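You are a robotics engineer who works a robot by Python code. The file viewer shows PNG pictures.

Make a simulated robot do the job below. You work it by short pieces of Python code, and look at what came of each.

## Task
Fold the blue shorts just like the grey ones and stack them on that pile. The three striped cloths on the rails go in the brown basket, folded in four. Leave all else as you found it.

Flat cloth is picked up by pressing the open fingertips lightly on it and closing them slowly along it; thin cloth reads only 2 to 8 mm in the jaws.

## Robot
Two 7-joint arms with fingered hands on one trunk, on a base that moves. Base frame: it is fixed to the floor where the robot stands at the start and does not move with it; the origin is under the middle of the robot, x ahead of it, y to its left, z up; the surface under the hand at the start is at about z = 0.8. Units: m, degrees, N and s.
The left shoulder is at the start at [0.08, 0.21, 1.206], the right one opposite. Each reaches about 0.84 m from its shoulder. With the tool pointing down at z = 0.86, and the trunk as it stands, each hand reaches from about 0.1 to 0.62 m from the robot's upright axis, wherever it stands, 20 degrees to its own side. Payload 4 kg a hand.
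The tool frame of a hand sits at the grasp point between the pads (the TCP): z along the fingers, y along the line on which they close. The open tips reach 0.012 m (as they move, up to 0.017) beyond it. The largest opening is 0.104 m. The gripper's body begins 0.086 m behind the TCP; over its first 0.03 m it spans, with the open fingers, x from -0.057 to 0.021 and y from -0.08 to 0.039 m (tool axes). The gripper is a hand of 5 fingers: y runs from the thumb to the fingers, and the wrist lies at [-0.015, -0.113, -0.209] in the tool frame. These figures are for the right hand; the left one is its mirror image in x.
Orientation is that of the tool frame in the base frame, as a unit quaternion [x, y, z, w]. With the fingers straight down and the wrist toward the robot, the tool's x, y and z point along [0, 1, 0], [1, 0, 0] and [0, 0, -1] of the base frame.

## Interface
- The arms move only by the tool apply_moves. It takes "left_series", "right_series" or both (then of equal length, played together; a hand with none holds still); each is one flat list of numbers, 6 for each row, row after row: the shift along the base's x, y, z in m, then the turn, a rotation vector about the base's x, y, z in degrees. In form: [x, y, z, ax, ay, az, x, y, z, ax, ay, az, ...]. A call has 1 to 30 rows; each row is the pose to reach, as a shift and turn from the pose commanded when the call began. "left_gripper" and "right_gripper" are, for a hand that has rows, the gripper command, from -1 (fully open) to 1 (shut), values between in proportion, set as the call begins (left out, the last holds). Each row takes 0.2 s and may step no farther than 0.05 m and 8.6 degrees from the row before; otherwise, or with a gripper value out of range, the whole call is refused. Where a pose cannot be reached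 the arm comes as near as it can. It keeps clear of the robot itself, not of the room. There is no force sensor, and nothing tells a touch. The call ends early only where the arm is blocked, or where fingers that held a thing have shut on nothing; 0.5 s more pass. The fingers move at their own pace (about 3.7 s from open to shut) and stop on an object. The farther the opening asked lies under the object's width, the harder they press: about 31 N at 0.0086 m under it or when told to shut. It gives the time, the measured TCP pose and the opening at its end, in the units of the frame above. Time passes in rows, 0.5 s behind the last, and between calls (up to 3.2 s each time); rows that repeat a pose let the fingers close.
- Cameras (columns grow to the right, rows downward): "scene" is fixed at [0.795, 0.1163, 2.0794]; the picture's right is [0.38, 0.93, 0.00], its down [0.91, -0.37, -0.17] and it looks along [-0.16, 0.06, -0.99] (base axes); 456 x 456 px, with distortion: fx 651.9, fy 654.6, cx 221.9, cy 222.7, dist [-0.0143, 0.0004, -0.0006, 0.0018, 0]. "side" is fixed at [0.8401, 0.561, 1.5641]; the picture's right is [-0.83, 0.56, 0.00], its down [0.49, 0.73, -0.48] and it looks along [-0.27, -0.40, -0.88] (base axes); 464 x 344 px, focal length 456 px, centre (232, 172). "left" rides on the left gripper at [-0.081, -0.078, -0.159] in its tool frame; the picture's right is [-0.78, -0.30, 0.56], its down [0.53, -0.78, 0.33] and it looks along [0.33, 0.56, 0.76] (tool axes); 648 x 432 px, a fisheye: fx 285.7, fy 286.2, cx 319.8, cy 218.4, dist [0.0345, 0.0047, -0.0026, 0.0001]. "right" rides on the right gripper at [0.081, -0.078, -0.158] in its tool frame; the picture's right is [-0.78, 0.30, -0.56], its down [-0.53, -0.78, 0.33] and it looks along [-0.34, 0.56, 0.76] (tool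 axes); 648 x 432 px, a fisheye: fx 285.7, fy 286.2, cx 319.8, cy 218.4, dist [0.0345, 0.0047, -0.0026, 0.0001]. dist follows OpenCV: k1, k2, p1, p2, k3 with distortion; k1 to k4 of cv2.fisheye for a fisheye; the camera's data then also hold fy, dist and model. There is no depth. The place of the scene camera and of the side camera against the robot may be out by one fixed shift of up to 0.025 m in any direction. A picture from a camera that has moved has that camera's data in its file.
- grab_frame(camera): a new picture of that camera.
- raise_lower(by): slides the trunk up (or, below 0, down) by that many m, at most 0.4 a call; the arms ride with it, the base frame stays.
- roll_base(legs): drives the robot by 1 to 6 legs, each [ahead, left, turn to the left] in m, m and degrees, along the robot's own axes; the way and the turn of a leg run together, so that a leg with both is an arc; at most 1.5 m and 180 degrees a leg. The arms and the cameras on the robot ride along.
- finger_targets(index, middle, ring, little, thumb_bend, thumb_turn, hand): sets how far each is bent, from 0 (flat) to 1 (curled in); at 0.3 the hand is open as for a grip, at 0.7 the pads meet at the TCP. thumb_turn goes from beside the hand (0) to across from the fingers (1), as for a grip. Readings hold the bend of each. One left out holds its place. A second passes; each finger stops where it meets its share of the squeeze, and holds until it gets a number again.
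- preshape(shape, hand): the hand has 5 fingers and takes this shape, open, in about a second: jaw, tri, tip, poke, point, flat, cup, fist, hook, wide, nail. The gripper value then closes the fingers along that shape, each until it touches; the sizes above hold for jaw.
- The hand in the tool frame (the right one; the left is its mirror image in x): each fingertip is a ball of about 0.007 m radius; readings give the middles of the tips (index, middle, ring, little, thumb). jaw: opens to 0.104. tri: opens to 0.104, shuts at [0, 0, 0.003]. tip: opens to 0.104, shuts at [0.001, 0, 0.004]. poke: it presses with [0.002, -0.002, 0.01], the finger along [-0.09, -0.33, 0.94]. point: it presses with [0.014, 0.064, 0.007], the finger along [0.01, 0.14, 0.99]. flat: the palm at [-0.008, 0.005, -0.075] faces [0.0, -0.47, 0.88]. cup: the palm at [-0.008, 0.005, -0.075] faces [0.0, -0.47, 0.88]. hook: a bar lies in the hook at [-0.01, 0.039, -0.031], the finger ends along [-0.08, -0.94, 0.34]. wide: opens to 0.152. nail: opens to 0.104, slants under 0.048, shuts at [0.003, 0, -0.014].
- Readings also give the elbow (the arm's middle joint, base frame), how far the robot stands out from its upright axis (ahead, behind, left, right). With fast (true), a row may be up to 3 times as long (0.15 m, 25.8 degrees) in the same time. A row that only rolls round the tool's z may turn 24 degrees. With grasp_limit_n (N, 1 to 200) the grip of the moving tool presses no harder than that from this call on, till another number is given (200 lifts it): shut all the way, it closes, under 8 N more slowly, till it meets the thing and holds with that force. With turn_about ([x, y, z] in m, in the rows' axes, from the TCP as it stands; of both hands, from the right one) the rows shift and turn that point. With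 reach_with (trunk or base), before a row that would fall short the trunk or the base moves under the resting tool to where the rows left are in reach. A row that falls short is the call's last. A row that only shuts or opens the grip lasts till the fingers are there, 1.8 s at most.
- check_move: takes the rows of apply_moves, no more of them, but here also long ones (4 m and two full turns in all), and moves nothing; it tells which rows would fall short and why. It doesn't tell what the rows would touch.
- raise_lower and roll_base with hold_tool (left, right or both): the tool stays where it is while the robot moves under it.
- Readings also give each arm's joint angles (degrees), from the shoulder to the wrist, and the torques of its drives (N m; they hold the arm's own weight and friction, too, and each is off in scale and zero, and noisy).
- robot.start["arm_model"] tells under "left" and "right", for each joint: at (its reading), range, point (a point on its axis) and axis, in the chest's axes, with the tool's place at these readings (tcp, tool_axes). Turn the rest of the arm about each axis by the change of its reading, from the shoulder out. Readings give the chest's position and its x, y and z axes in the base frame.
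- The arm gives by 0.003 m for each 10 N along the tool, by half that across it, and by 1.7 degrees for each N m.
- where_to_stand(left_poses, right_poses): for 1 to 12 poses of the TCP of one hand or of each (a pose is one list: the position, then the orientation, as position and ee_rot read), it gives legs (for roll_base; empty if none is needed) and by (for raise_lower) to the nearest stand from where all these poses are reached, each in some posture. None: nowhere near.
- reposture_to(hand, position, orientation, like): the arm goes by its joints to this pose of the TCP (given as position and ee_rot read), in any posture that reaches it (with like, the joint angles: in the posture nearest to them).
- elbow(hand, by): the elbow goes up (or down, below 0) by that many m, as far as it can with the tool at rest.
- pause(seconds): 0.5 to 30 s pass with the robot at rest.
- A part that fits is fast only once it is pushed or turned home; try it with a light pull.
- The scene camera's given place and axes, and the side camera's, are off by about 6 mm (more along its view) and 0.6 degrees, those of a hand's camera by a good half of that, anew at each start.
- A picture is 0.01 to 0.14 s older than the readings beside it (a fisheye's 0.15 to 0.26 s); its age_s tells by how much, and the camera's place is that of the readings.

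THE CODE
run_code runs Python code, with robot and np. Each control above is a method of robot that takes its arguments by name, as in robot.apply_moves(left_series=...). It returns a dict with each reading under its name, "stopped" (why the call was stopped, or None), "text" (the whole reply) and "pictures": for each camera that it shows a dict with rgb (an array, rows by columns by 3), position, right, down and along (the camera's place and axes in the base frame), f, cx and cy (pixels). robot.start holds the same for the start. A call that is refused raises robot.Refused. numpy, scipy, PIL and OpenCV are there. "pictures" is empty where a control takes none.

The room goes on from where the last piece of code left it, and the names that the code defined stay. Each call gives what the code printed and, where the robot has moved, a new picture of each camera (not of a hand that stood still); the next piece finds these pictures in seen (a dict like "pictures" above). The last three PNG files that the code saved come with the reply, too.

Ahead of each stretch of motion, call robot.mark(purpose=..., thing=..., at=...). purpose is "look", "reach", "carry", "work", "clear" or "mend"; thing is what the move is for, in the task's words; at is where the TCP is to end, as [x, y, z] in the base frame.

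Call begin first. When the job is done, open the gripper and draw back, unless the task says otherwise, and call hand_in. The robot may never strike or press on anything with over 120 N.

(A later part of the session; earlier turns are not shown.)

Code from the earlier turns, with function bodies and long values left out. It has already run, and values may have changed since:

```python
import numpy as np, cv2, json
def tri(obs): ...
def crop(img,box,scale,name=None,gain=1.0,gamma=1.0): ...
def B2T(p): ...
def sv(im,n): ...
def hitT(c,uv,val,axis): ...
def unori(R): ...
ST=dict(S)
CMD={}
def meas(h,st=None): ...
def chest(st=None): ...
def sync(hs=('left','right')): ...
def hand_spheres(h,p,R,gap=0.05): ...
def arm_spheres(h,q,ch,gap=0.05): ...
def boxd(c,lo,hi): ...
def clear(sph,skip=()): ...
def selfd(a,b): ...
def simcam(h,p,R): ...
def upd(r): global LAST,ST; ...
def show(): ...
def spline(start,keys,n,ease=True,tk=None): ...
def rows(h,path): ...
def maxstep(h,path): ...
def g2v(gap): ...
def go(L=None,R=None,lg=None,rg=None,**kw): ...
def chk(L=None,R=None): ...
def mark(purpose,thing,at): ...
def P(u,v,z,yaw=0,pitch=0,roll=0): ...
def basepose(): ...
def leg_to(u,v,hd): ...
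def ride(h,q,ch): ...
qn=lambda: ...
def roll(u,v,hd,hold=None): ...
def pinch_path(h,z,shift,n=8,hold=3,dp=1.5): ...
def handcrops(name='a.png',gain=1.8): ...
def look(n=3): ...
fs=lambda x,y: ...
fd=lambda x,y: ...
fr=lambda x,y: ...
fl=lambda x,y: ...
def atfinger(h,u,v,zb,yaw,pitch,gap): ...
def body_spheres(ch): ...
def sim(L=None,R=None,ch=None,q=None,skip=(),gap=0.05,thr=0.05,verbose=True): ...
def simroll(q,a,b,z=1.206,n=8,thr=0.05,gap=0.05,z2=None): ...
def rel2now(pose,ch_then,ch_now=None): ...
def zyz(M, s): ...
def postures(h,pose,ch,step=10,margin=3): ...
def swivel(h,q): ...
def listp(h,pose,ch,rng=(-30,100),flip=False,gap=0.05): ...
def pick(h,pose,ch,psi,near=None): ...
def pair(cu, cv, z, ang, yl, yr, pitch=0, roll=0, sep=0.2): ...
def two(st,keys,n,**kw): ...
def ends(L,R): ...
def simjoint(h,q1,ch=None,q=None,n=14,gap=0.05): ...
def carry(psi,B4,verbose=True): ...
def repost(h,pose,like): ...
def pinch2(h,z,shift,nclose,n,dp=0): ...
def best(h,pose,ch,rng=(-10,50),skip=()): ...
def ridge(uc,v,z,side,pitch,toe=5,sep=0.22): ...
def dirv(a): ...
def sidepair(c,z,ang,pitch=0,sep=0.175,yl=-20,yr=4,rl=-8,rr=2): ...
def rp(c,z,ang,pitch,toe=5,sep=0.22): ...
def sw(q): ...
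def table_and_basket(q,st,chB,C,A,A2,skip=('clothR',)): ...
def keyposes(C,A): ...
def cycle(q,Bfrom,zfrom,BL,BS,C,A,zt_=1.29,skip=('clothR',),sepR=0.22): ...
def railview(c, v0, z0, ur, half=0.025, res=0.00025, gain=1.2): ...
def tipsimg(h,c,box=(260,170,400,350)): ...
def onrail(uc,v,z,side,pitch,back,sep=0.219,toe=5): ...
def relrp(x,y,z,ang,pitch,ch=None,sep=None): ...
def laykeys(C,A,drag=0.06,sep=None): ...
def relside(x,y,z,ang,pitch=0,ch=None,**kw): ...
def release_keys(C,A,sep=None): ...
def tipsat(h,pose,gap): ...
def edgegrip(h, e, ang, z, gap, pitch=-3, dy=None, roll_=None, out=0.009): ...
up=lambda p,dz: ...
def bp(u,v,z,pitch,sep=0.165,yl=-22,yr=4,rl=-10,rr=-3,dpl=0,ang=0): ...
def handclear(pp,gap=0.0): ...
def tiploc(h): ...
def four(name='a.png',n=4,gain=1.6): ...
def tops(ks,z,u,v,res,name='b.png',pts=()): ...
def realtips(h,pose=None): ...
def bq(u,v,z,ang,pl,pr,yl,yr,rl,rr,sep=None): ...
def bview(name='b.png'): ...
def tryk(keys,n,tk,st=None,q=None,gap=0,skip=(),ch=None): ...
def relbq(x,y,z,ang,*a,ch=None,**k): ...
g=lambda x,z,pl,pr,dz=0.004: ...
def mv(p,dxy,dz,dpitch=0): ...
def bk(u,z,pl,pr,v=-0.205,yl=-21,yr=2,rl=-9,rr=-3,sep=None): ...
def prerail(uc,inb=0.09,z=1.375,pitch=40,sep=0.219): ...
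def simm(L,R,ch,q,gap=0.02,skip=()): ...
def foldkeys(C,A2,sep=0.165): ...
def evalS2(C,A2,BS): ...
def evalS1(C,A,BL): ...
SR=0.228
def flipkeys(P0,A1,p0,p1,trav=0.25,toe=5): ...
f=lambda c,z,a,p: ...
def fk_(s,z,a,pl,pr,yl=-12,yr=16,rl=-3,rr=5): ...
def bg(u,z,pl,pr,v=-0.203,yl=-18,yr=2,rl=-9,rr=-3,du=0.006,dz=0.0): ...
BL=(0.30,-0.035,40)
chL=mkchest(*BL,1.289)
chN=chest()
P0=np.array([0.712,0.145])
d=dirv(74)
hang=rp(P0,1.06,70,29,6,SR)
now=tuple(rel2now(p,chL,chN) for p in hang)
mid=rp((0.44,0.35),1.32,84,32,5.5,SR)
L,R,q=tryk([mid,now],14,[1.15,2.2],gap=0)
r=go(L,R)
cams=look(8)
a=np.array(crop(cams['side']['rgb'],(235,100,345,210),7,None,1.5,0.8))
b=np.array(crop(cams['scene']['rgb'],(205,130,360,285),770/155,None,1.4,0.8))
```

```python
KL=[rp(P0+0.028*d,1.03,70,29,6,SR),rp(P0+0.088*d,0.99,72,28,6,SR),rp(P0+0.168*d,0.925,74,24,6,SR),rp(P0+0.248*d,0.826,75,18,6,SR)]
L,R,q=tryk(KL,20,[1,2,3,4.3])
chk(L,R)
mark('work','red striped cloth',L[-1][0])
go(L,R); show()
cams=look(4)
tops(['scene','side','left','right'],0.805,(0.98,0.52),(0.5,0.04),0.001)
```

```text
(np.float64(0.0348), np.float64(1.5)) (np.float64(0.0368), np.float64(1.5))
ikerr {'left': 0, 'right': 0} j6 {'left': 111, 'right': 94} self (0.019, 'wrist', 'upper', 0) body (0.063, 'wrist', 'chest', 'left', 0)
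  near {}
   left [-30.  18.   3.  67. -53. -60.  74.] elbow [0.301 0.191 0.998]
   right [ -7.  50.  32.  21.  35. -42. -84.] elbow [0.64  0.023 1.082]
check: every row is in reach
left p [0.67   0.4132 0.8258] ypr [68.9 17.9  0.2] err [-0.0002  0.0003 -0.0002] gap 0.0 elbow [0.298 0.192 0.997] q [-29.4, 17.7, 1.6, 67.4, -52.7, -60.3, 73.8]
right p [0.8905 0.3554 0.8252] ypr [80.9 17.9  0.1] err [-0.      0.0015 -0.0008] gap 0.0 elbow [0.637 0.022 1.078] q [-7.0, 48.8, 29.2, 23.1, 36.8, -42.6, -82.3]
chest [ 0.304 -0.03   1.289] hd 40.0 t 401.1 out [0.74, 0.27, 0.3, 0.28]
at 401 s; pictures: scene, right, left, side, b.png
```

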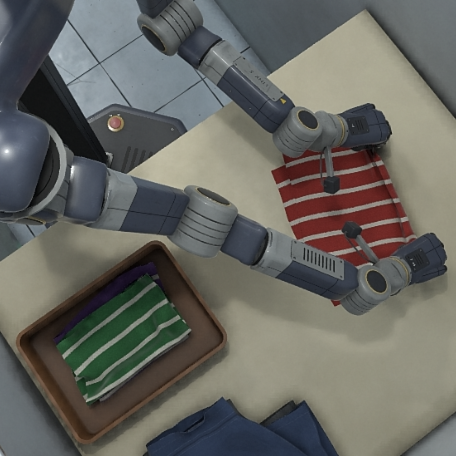

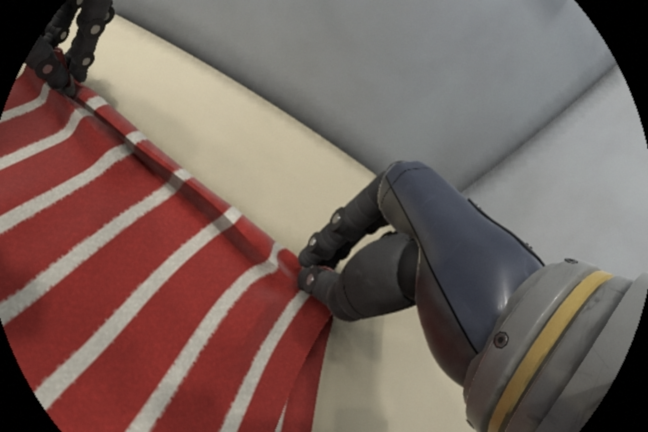

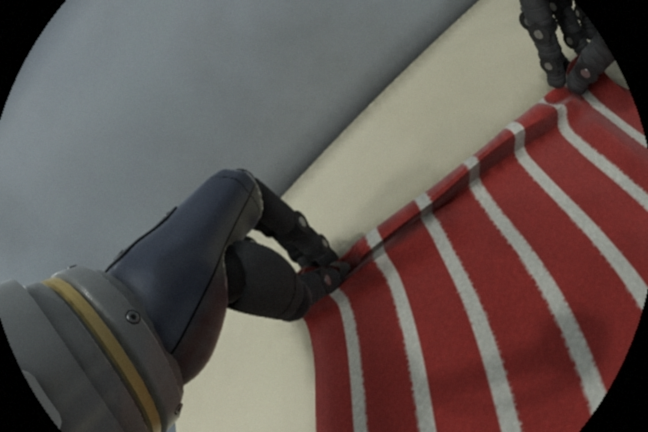

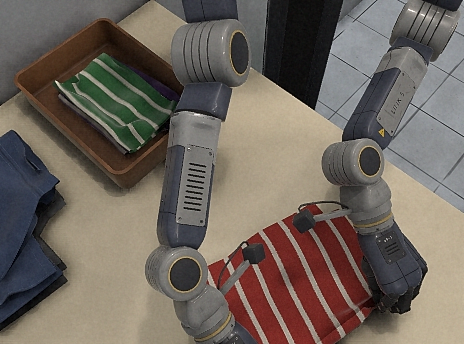

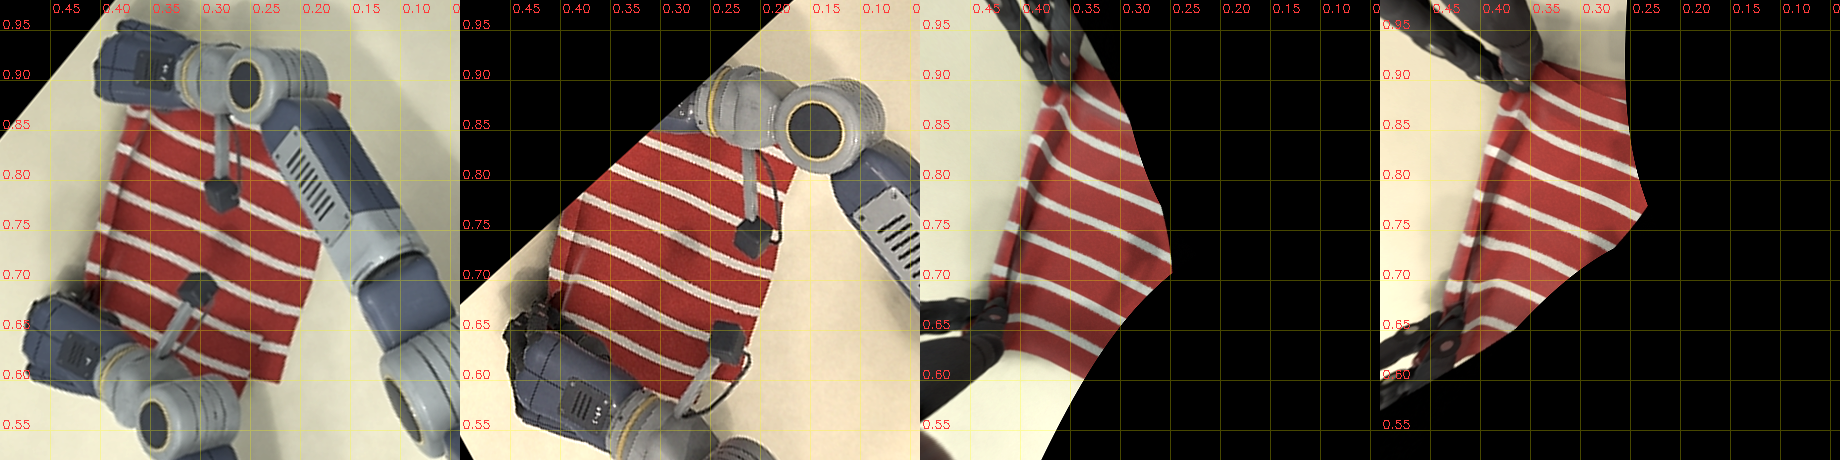

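```python
c0=P0+0.248*d
K=[rp(c0+0.008*d,0.828,75,20,6,SR),rp(c0+0.022*d,0.842,75,24,6,SR),rp(c0+0.022*d,0.885,75,22,6,SR),rp(c0-0.08*d,0.93,71,12,6,SR),rp((0.70,0.19),0.91,66,2,6,0.24)]
L,R,q=tryk(K,17,[2,3.3,4.5,6.3,8.5],gap=0.028)
chk(L,R)
g=rp((0.705,0.215),0.81,66,0,6,0.24)
tryk([g],5,[1],st=ends(L,R),q=q,gap=0.028);
```

```text
(np.float64(0.0505), np.float64(4.7)) (np.float64(0.0585), np.float64(4.7))
ikerr {'left': 0, 'right': 0} j6 {'left': 93, 'right': 82} self (0.034, 'cam', 'cam', 10) body (0.128, 'elbow', 'col', 'left', 16)
  near {}
   left [-44.   7.  -4. 104. -35. -93.  60.] elbow [0.247 0.18  0.989]
   right [-13.  16.  28.  96.  21. -83. -46.] elbow [ 0.531 -0.083  0.996]
check: every row is in reach
ikerr {'left': 0, 'right': 0} j6 {'left': 91, 'right': 80} self (0.039, 'cam', 'cam', 3) body (0.124, 'elbow', 'col', 'left', 3)
  near {}
   left [-41.   3.  -1.  89. -33. -75.  65.] elbow [0.227 0.18  0.989]
   right [-15.  16.  27.  77.  20. -65. -50.] elbow [ 0.528 -0.085  0.995]
at 401 s; pictures: scene, side
```

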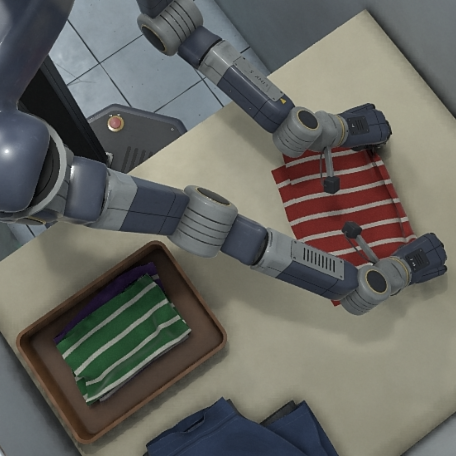

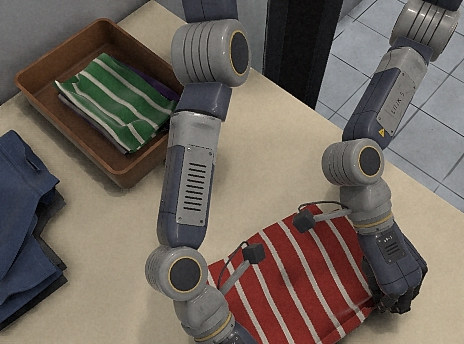

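```python
L,R,q=tryk(K[:2]+[rp(c0+0.018*d,0.90,75,21,6,SR)],9,[2,3.3,4.8],gap=0.028)
mark('clear','red striped cloth',L[-1][0])
go(L,R,0.028,0.028); show()
cams=look(4)
tops(['scene','side','left','right'],0.805,(0.98,0.52),(0.5,0.04),0.001)
```

```text
(np.float64(0.0212), np.float64(2.6)) (np.float64(0.0212), np.float64(2.6))
ikerr {'left': 0, 'right': 0} j6 {'left': 65, 'right': 49} self (0.037, 'cam', 'cam', 0) body (0.158, 'elbow', 'col', 'left', 0)
  near {}
   left [-28.  20.   2.  77. -51. -65.  64.] elbow [0.309 0.196 1.   ]
   right [-10.  49.  28.  36.  34. -50. -72.] elbow [0.63  0.029 1.078]
left p [0.6748 0.4308 0.8995] ypr [68.9 21.  -0. ] err [-0.0004  0.0006 -0.0005] gap 0.0288 elbow [0.306 0.196 1.   ] q [-28.3, 19.3, 1.9, 77.6, -50.9, -65.3, 64.0]
right p [0.8952 0.3722 0.899 ] ypr [81.  20.8  0.3] err [-0.0002  0.001  -0.001 ] gap 0.027 elbow [0.626 0.032 1.08 ] q [-10.9, 49.2, 30.5, 36.3, 31.8, -50.5, -72.2]
chest [ 0.304 -0.03   1.289] hd 40.0 t 403.4 out [0.77, 0.27, 0.3, 0.29]
at 403 s; pictures: scene, right, left, side, b.png
```

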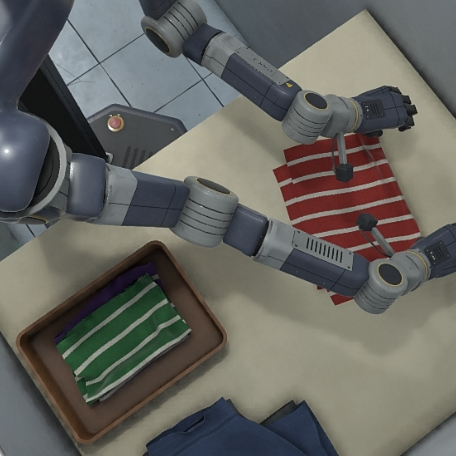

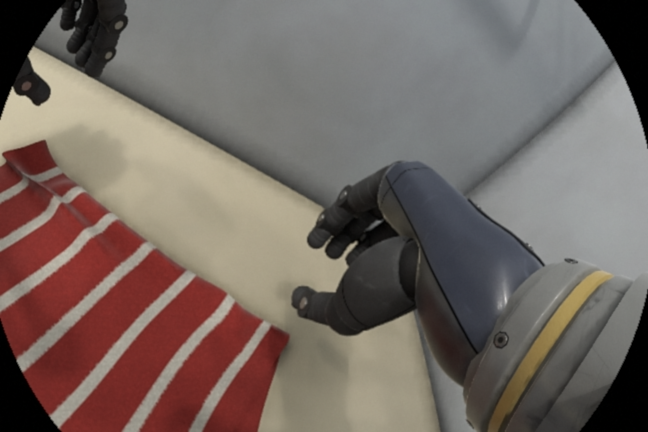

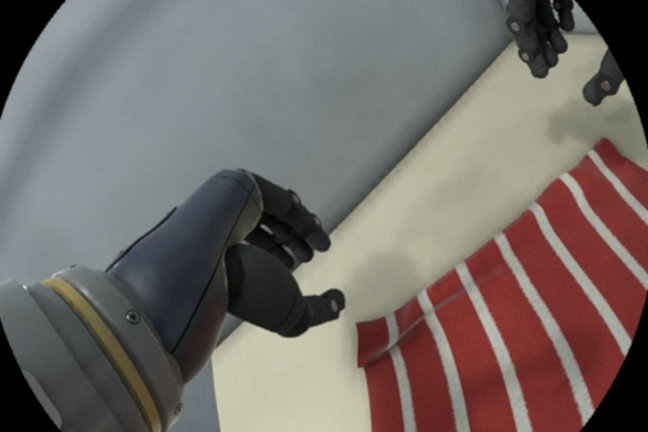

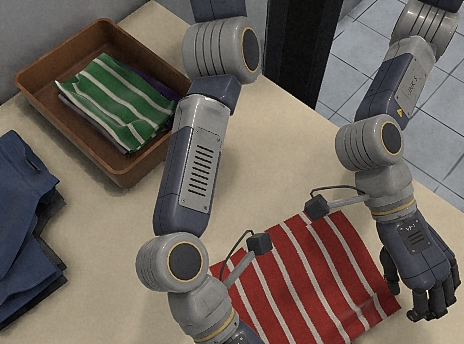

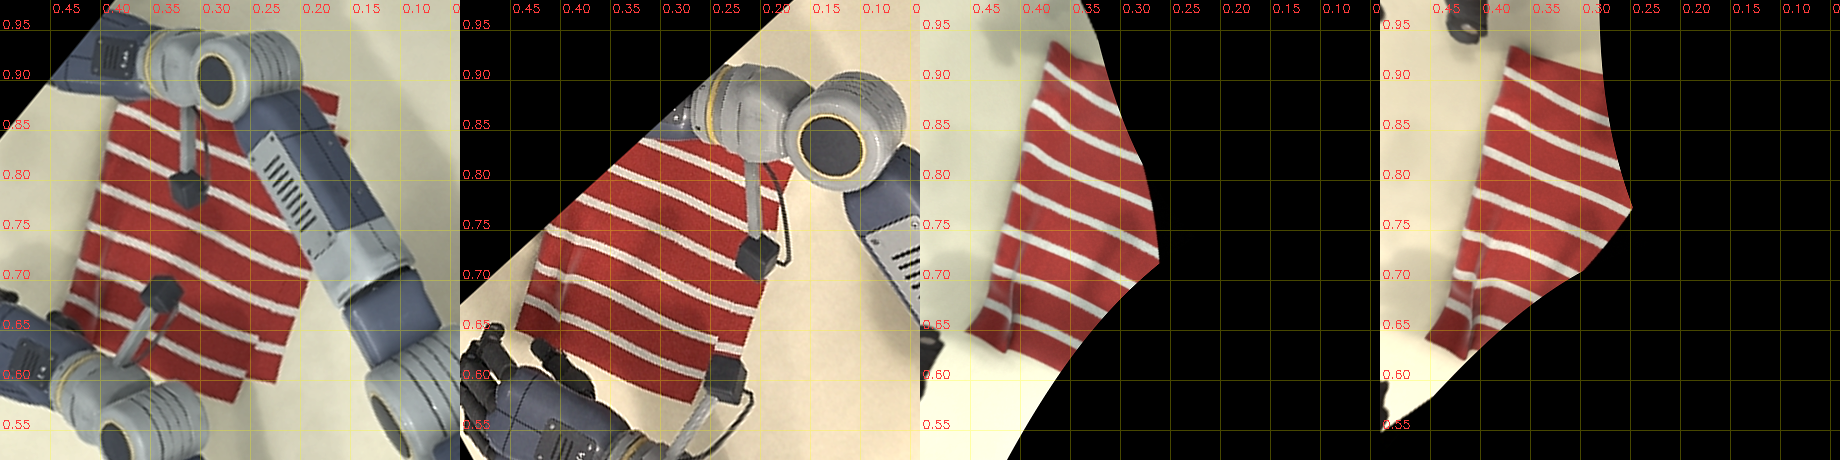

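```python
cT=np.array([0.577,0.267]); dT=dirv(65.6); tT=dirv(65.6-90)
g=cT+0.031*dT+0.013*tT
KLf=[P(0.635,0.36,0.905,66,10),P(g[0],g[1],0.852,63,1)]
KRt=[P(0.875,0.27,0.925,78,12),P(0.845,0.135,0.90,76,3)]
L,R,q=tryk(list(zip(KLf,KRt)),11,[1,2.3],gap=0.032)
chk(L,R)
mark('mend','red striped cloth',L[-1][0])
go(L,R,0.032,0.032); show(); print(ST['left_fingertips'])
cams=look(4)
tops(['scene','side','left','right'],0.804,(0.95,0.52),(0.48,0.08),0.0009)
```

```text
(np.float64(0.0231), np.float64(3.6)) (np.float64(0.035), np.float64(3.0))
ikerr {'left': 0, 'right': 0} j6 {'left': 81, 'right': 84} self (0.041, 'cam', 'cam', 0) body (0.128, 'elbow', 'col', 'left', 10)
  near {}
   left [-37.   7.  -1.  93. -33. -81.  61.] elbow [0.243 0.181 0.989]
   right [ -9.  22.  32.  87.  22. -84. -57.] elbow [ 0.555 -0.062  1.005]
check: every row is in reach
left p [0.6013 0.29   0.8515] ypr [63.   1.1 -0.1] err [-0.0003  0.0002 -0.0005] gap 0.0323 elbow [0.24  0.181 0.989] q [-36.8, 6.2, -1.2, 93.5, -33.1, -80.5, 61.0]
right p [0.8449 0.1357 0.9   ] ypr [76.1  2.7  0.1] err [-0.0001  0.0007  0.    ] gap 0.0302 elbow [ 0.555 -0.064  1.005] q [-7.4, 21.9, 30.0, 86.8, 22.7, -84.2, -56.9]
chest [ 0.304 -0.031  1.289] hd 40.0 t 406.2 out [0.59, 0.27, 0.3, 0.36]
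[[-0.0058, 0.0226, 0.0044], [0.0105, 0.0234, 0.0042], [0.0273, 0.0239, -0.0002], [0.0426, 0.0254, -0.0117], [-0.0001, -0.0242, 0.0035]]
at 406 s; pictures: scene, right, left, side, b.png
```

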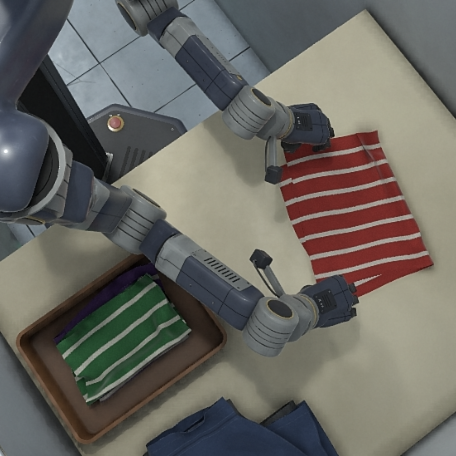

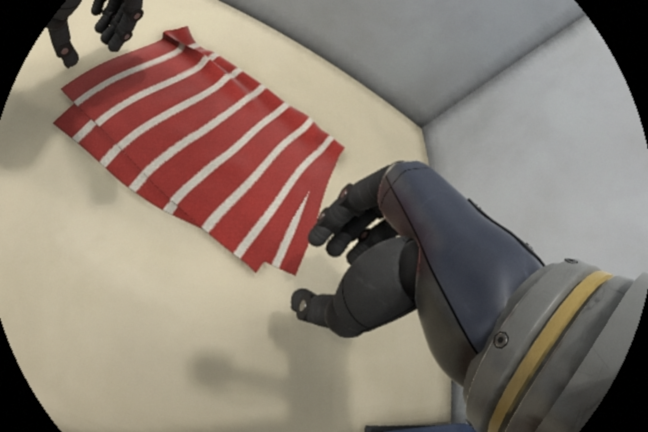

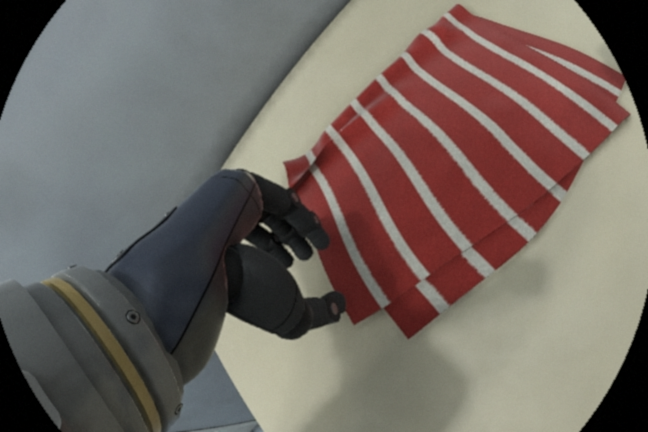

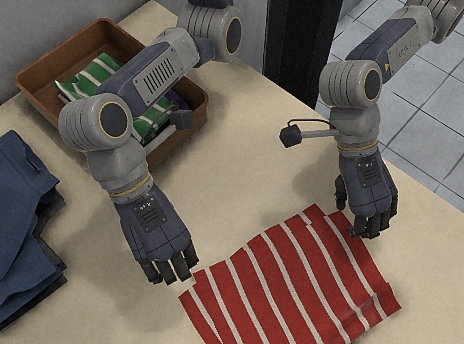

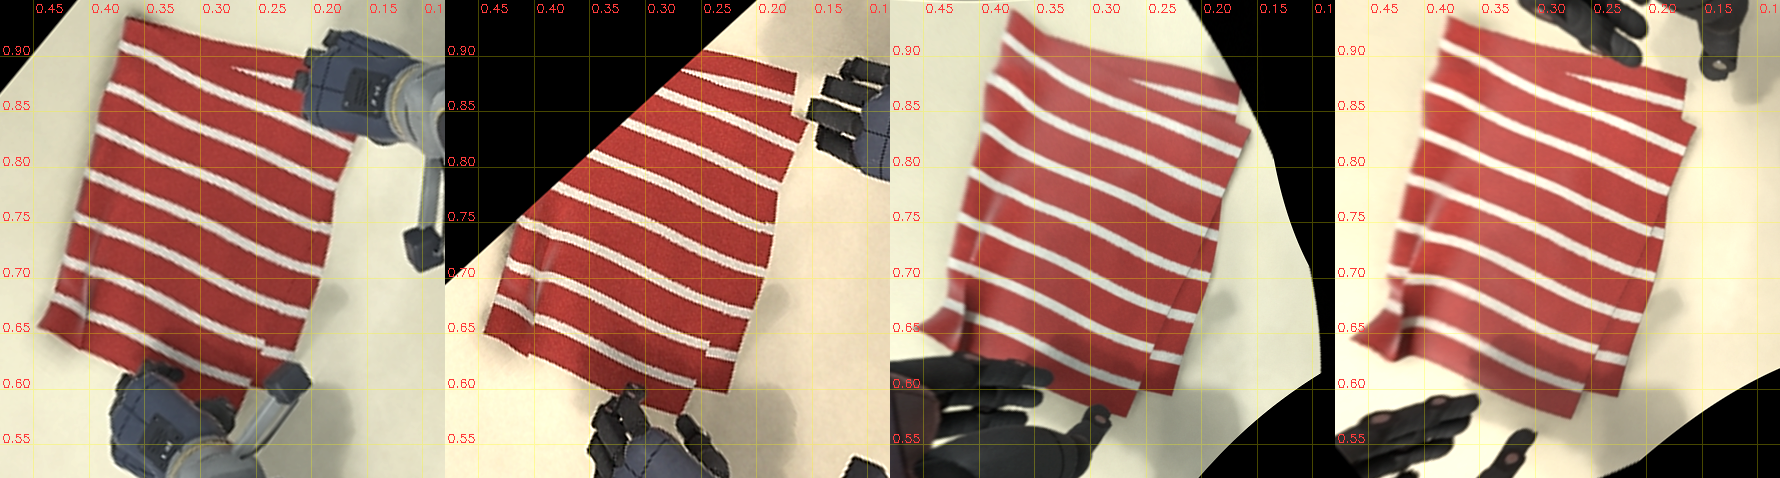

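```python
gp=P(0.599,0.2935,0.812,70,1.0)
L=spline(CMD['left'],[gp],5)
mark('mend','red striped cloth',gp[0])
go(L,None); print(meas('left')[0].round(4),realtips('left').round(4))
L=pinch2('left',0.812,-0.013,6,8,dp=0)
go(L,None,0,None); show(); print(ST['left_fingertips']); four()
```

```text
[0.5993 0.2938 0.8132] [[0.6126 0.3131 0.8092]
 [0.5975 0.3195 0.8094]
 [0.5819 0.3257 0.8138]
 [0.568  0.3322 0.8253]
 [0.5901 0.2721 0.8098]]
left p [0.6039 0.3064 0.8137] ypr [69.8  0.9 -0.1] err [0.0005 0.0007 0.0017] gap 0.0 elbow [0.25  0.182 0.989] q [-35.8, 8.0, -0.4, 84.3, -35.1, -77.3, 69.4]
right p [0.8448 0.1357 0.9002] ypr [76.2  2.7  0.1] err [-0.0002  0.0007  0.0002] gap 0.0302 elbow [ 0.555 -0.064  1.005] q [-7.4, 22.0, 30.0, 86.7, 22.7, -84.2, -56.9]
chest [ 0.303 -0.031  1.289] hd 40.0 t 409.8 out [0.59, 0.27, 0.3, 0.36]
[[-0.0064, 0.0041, 0.0047], [0.0114, 0.0003, 0.0035], [0.0273, 0.0003, 0.001], [0.0433, 0.0008, -0.0115], [0.0001, -0.0062, 0.0026]]
at 410 s; pictures: scene, left, side, a.png
```

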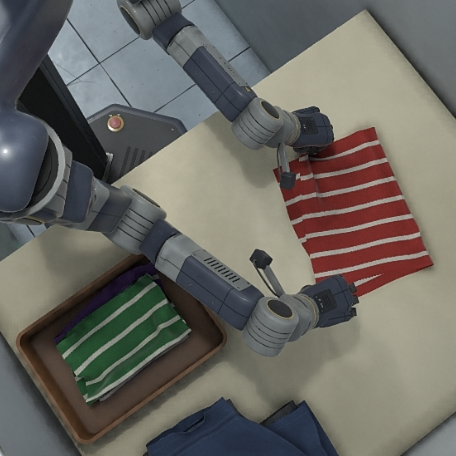

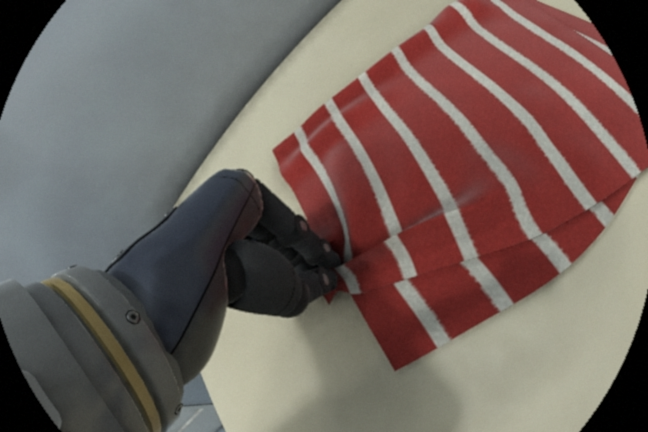

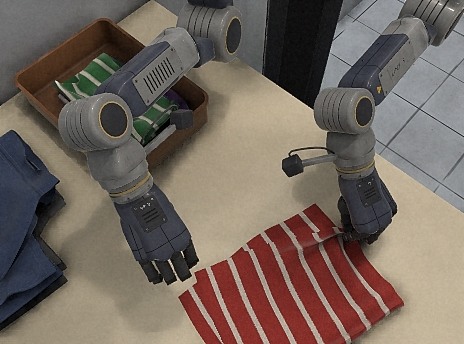

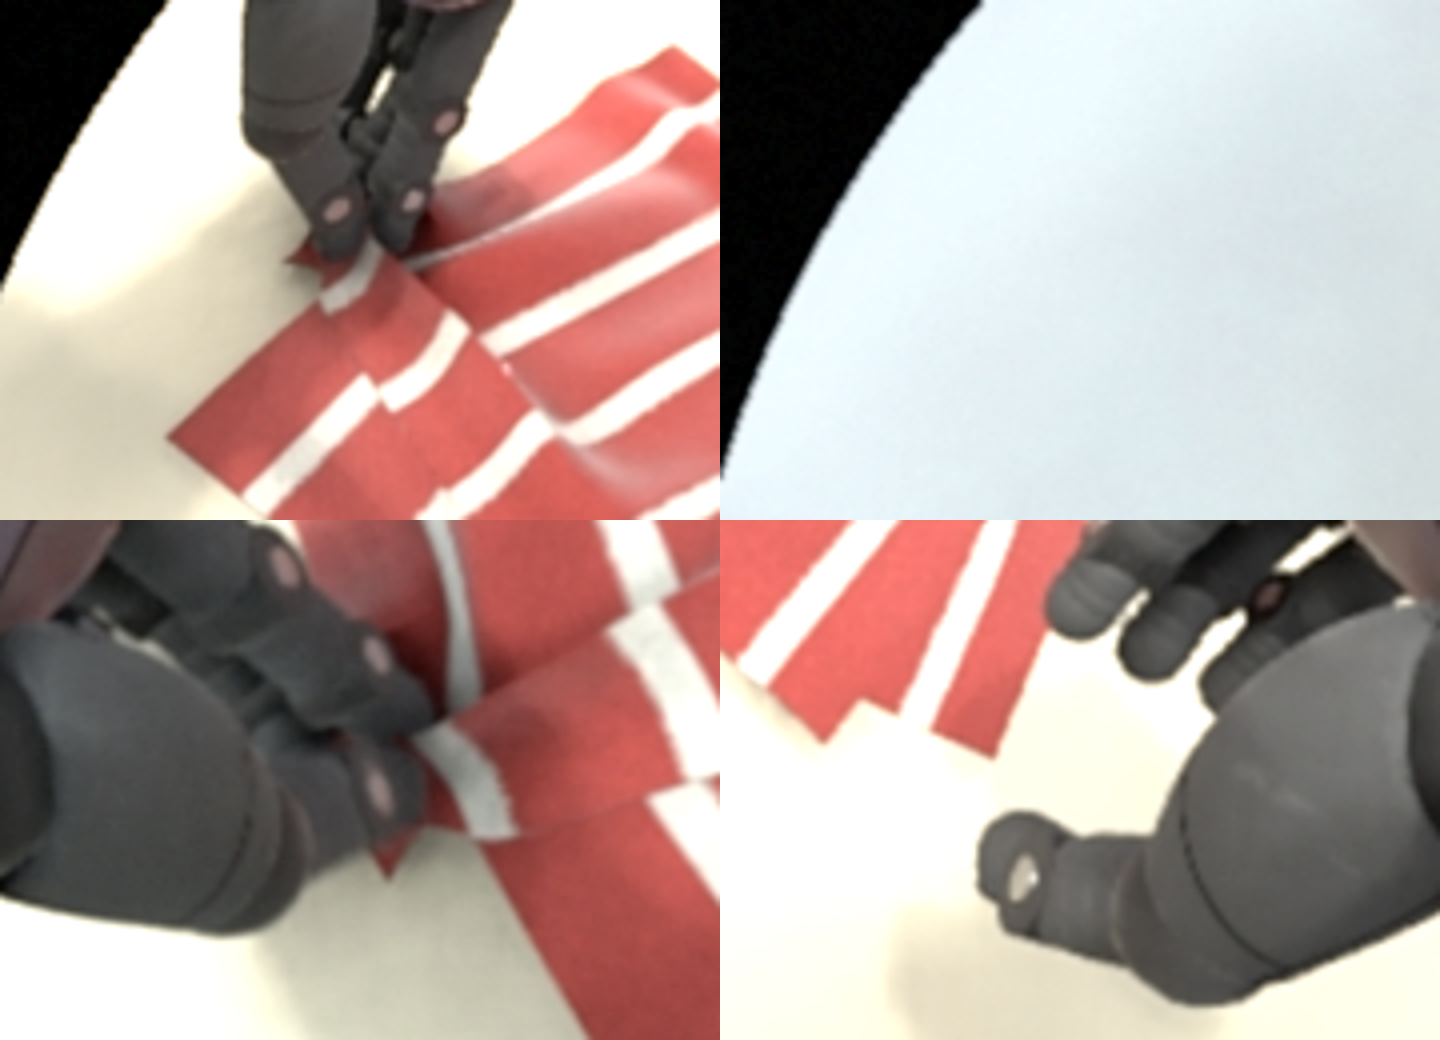

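```python
p=CMD['left'][0]
K=[P(p[0]+0.002,p[1]-0.004,0.826,71,1),P(p[0]+0.017,p[1]-0.034,0.824,77,1)]
L=spline(CMD['left'],K,7,tk=[1,3])
mark('mend','red striped cloth',K[-1][0])
go(L,None); show(); print(ST['left_fingertips']); four()
cams=look(4)
tops(['scene','side','left','right'],0.804,(0.95,0.52),(0.48,0.08),0.0009)
```

```text
left p [0.6202 0.2714 0.823 ] ypr [76.8  0.8  0.1] err [-0.0002 -0.0003 -0.001 ] gap 0.0 elbow [0.28  0.18  0.993] q [-40.9, 13.9, -2.9, 79.6, -36.6, -87.0, 80.4]
right p [0.8449 0.1357 0.9002] ypr [76.2  2.7  0.1] err [-0.0001  0.0007  0.0002] gap 0.0302 elbow [ 0.555 -0.064  1.005] q [-7.4, 21.9, 30.0, 86.8, 22.7, -84.2, -56.9]
chest [ 0.304 -0.031  1.289] hd 40.0 t 411.8 out [0.59, 0.27, 0.3, 0.36]
[[-0.0064, 0.0041, 0.0047], [0.0129, 0.001, 0.003], [0.0273, 0.0003, 0.001], [0.0433, 0.0008, -0.0115], [0.0005, -0.0056, 0.0024]]
at 412 s; pictures: scene, left, side, a.png, b.png
```

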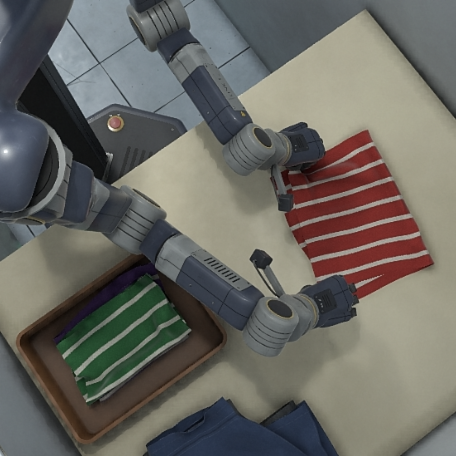

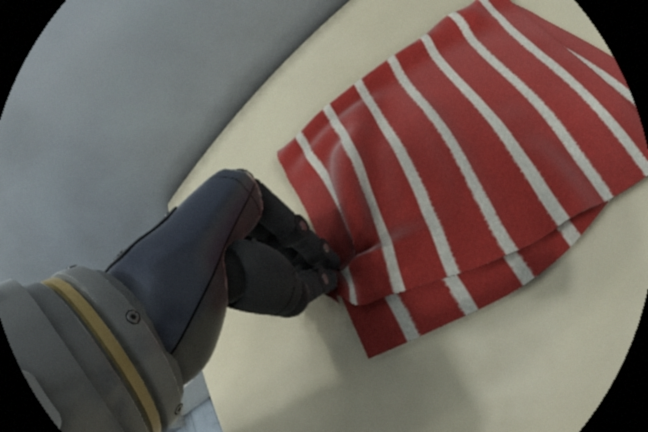

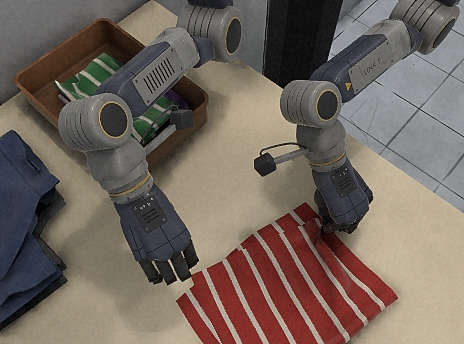

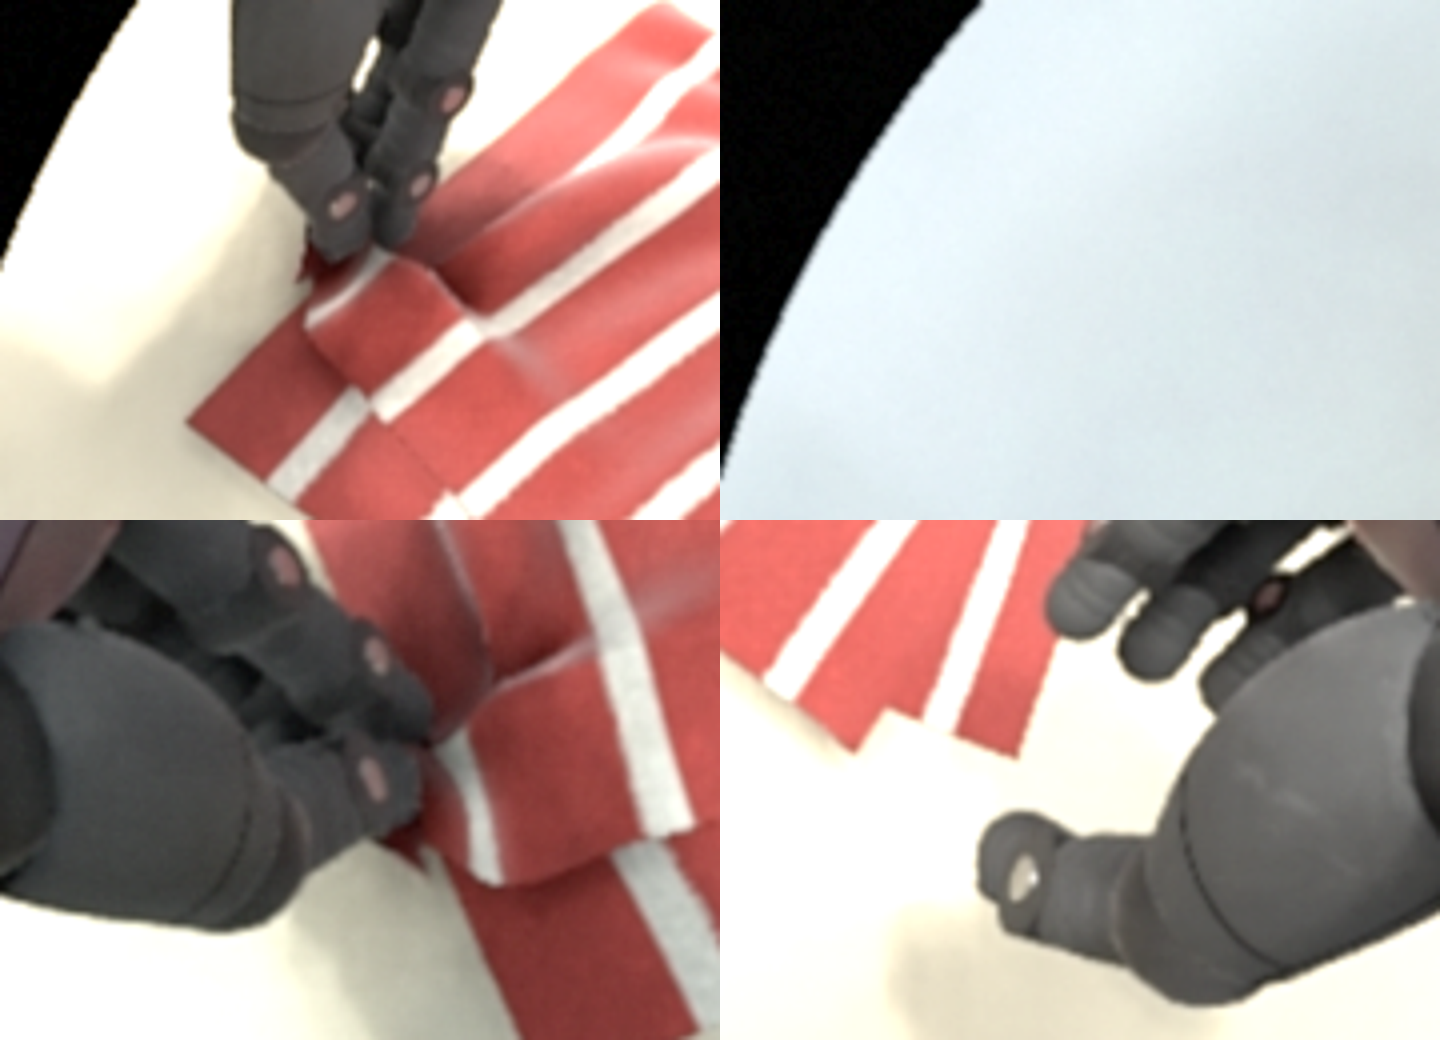

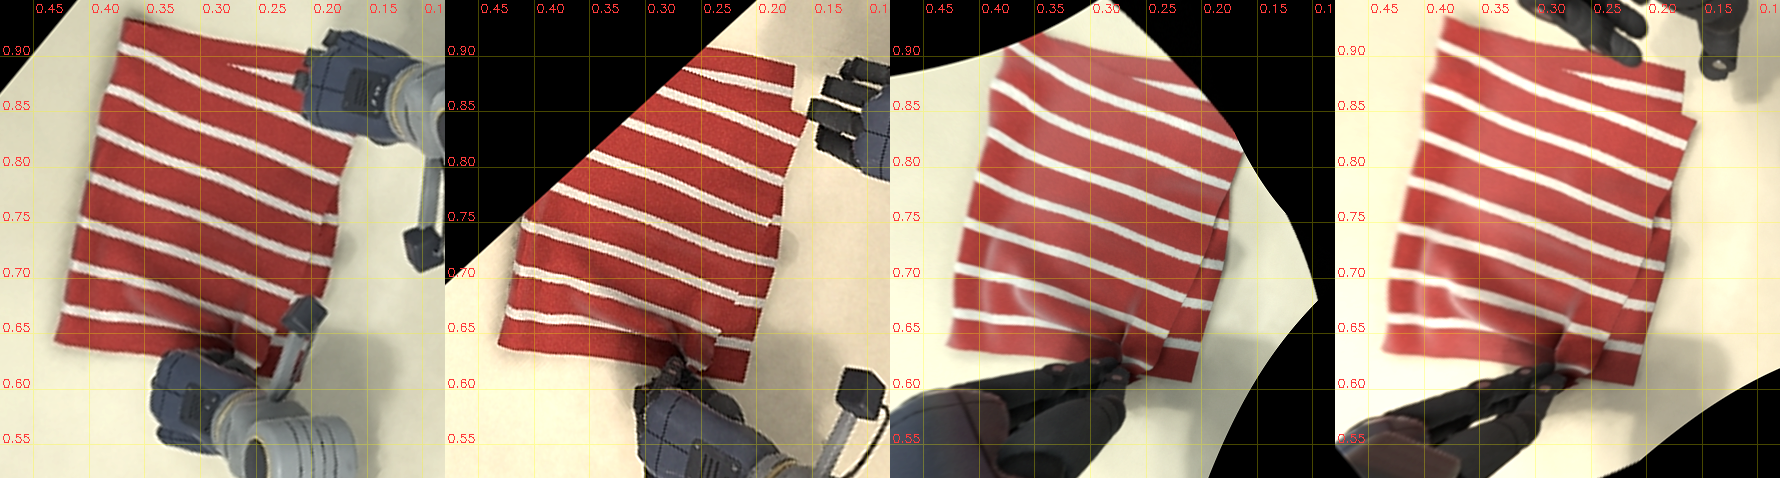

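```python
K=[P(0.622,0.286,0.868,72,4),P(0.655,0.311,0.912,62,10),P(0.683,0.332,0.926,52,14)]
L=spline(CMD['left'],K,9,tk=[1.2,2.2,3]); print(maxstep('left',L)); sim(L,None,gap=0)
mark('mend','red striped cloth',K[-1][0])
go(L,None); show(); print(ST['left_fingertips'])
cams=look(4)
sv(np.hstack([np.array(crop(cams['side']['rgb'],(160,124,420,344),3.5,None,1.3,0.8)),np.array(crop(cams['scene']['rgb'],(230,100,450,320),3.5,None,1.3,0.8))]),'a.png')
tops(['scene','side','left','right'],0.804,(0.95,0.52),(0.48,0.08),0.0009)
sv(cams['right']['rgb'],'c.png')
```

```text
(np.float64(0.0323), np.float64(6.2))
ikerr {'left': 0, 'right': 0} j6 {'left': 87, 'right': 0} self (0.074, 'cam', 'cam', 5) body (0.139, 'elbow', 'col', 'left', 0)
  near {}
   left [-32.  16.  -3.  91. -36. -71.  48.] elbow [0.292 0.189 0.996]
   right [ -7.  22.  30.  87.  23. -84. -57.] elbow [ 0.556 -0.065  1.004]
left p [0.6829 0.3324 0.9258] ypr [52.  14.1 -0. ] err [-0.0001  0.0004 -0.0002] gap 0.0 elbow [0.29  0.19  0.995] q [-31.7, 15.9, -3.4, 91.1, -36.2, -71.1, 47.9]
right p [0.845  0.1358 0.9001] ypr [76.2  2.7  0.1] err [-0.      0.0008  0.0001] gap 0.0302 elbow [ 0.555 -0.064  1.005] q [-7.4, 21.9, 30.0, 86.9, 22.7, -84.2, -56.9]
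chest [ 0.304 -0.031  1.289] hd 40.0 t 414.1 out [0.59, 0.27, 0.3, 0.36]
[[-0.007, 0.0045, 0.0035], [0.0129, 0.001, 0.003], [0.0273, 0.0003, 0.001], [0.0433, 0.0008, -0.0115], [0.0006, -0.0052, 0.0029]]
at 415 s; pictures: scene, left, side, a.png, b.png, c.png
```

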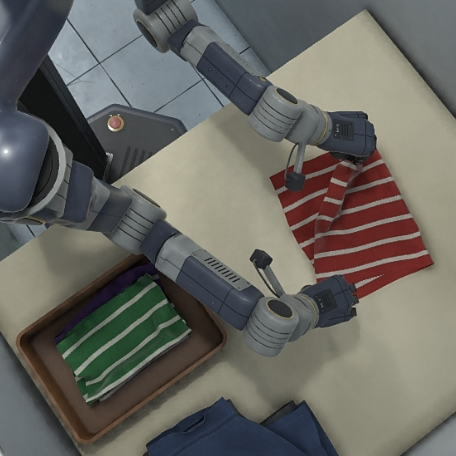

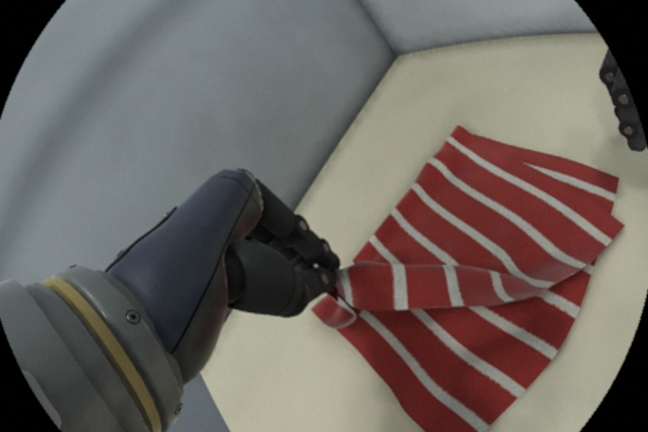

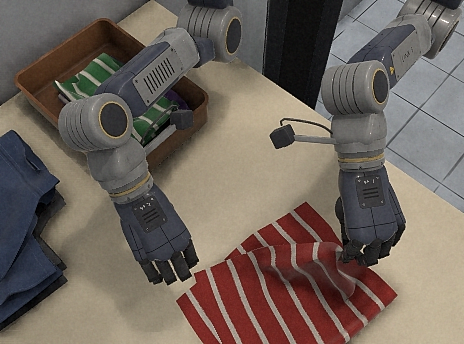

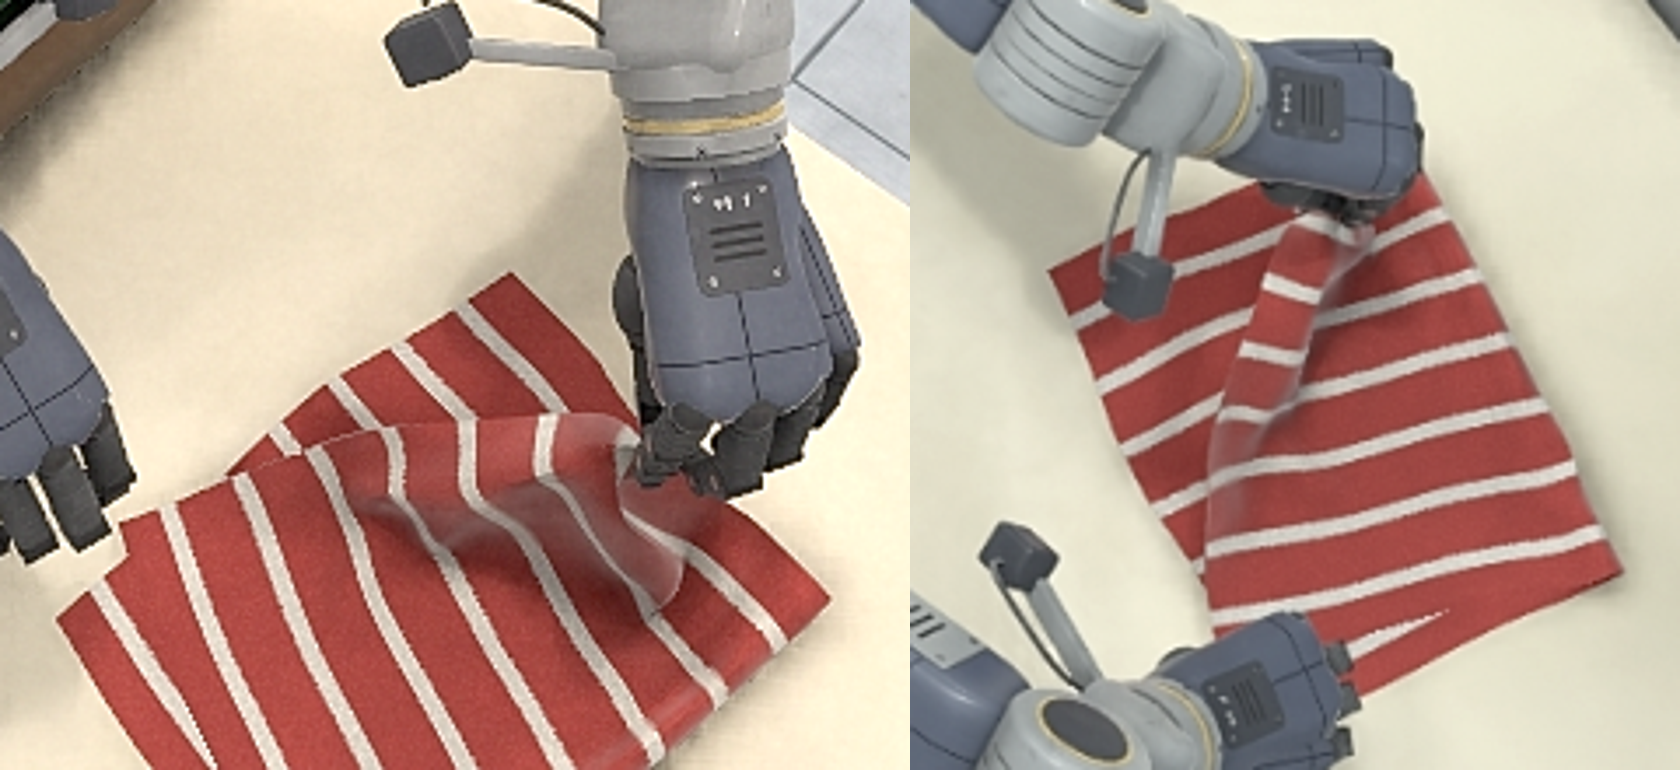

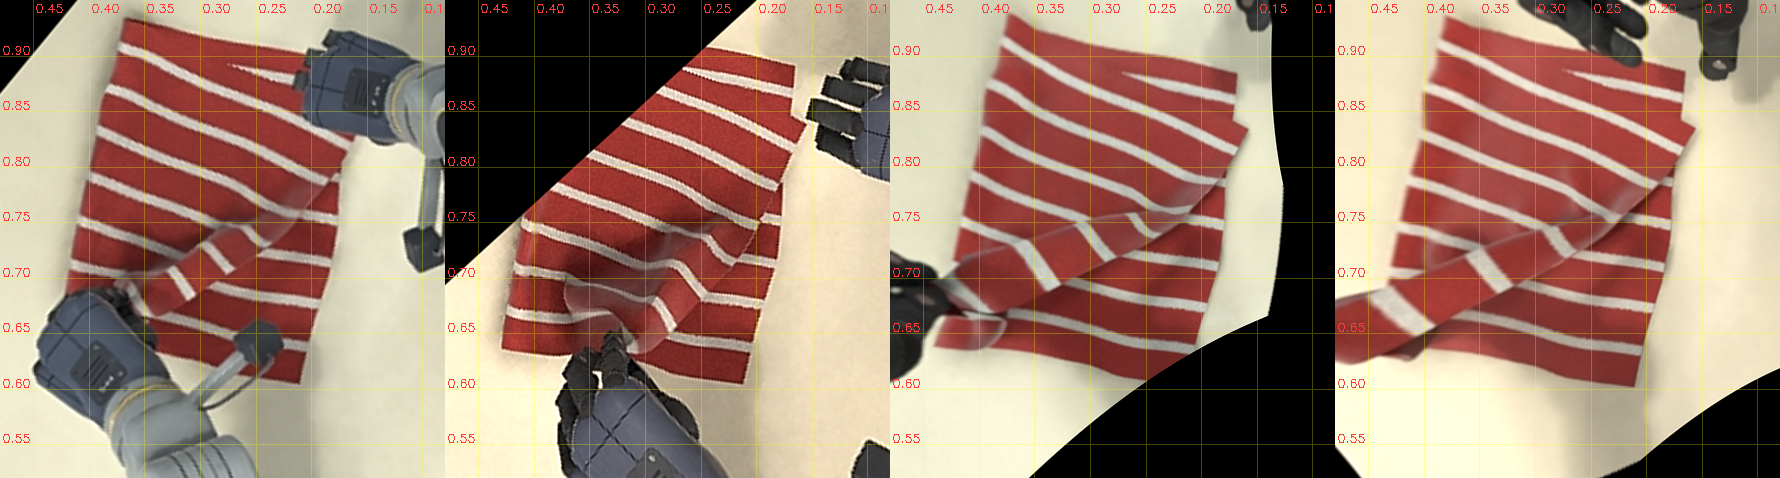

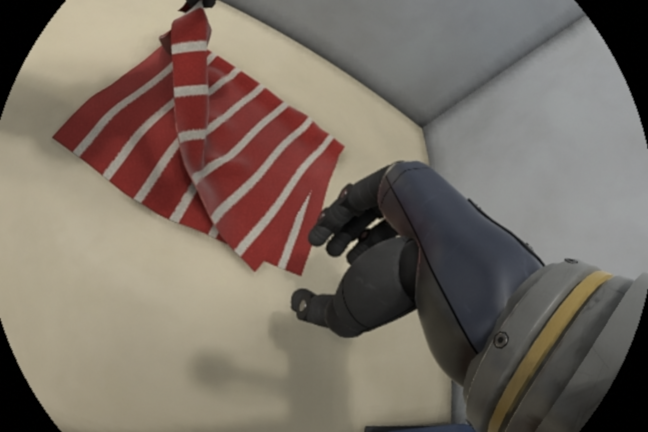

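```python
lp=[(607,241),(585,268),(545,287),(505,301),(457,306),(402,309)]
rp_=[(238,254),(213,221),(193,180),(179,137),(174,92),(172,49)]
sp_=[(208,269),(229,260),(250,252),(272,246),(294,243),(316,242)]
for a,b,c in zip(lp,rp_,sp_):
    p,e=tri([(cams['left'],a),(cams['right'],b),(cams['side'],c)]); print(B2T(p).round(3),e)
a=np.array(crop(cams['left']['rgb'],(400,160,648,360),3.5,None,1.6,0.8)); b=np.array(crop(cams['right']['rgb'],(100,80,348,280),3.5,None,1.5,0.8))
sv(np.hstack([a,b]),'a.png')
```

```text
[0.816 0.169 0.802] [0.0016, 0.0005, 0.0013]
[0.783 0.186 0.813] [0.0011, 0.001, 0.0008]
[0.752 0.209 0.831] [0.0028, 0.0004, 0.0031]
[0.726 0.232 0.851] [0.0018, 0.0004, 0.0018]
[0.706 0.257 0.873] [0.0007, 0.0005, 0.0009]
[0.687 0.284 0.892] [0.0007, 0.0015, 0.0021]
at 415 s; pictures: a.png
```

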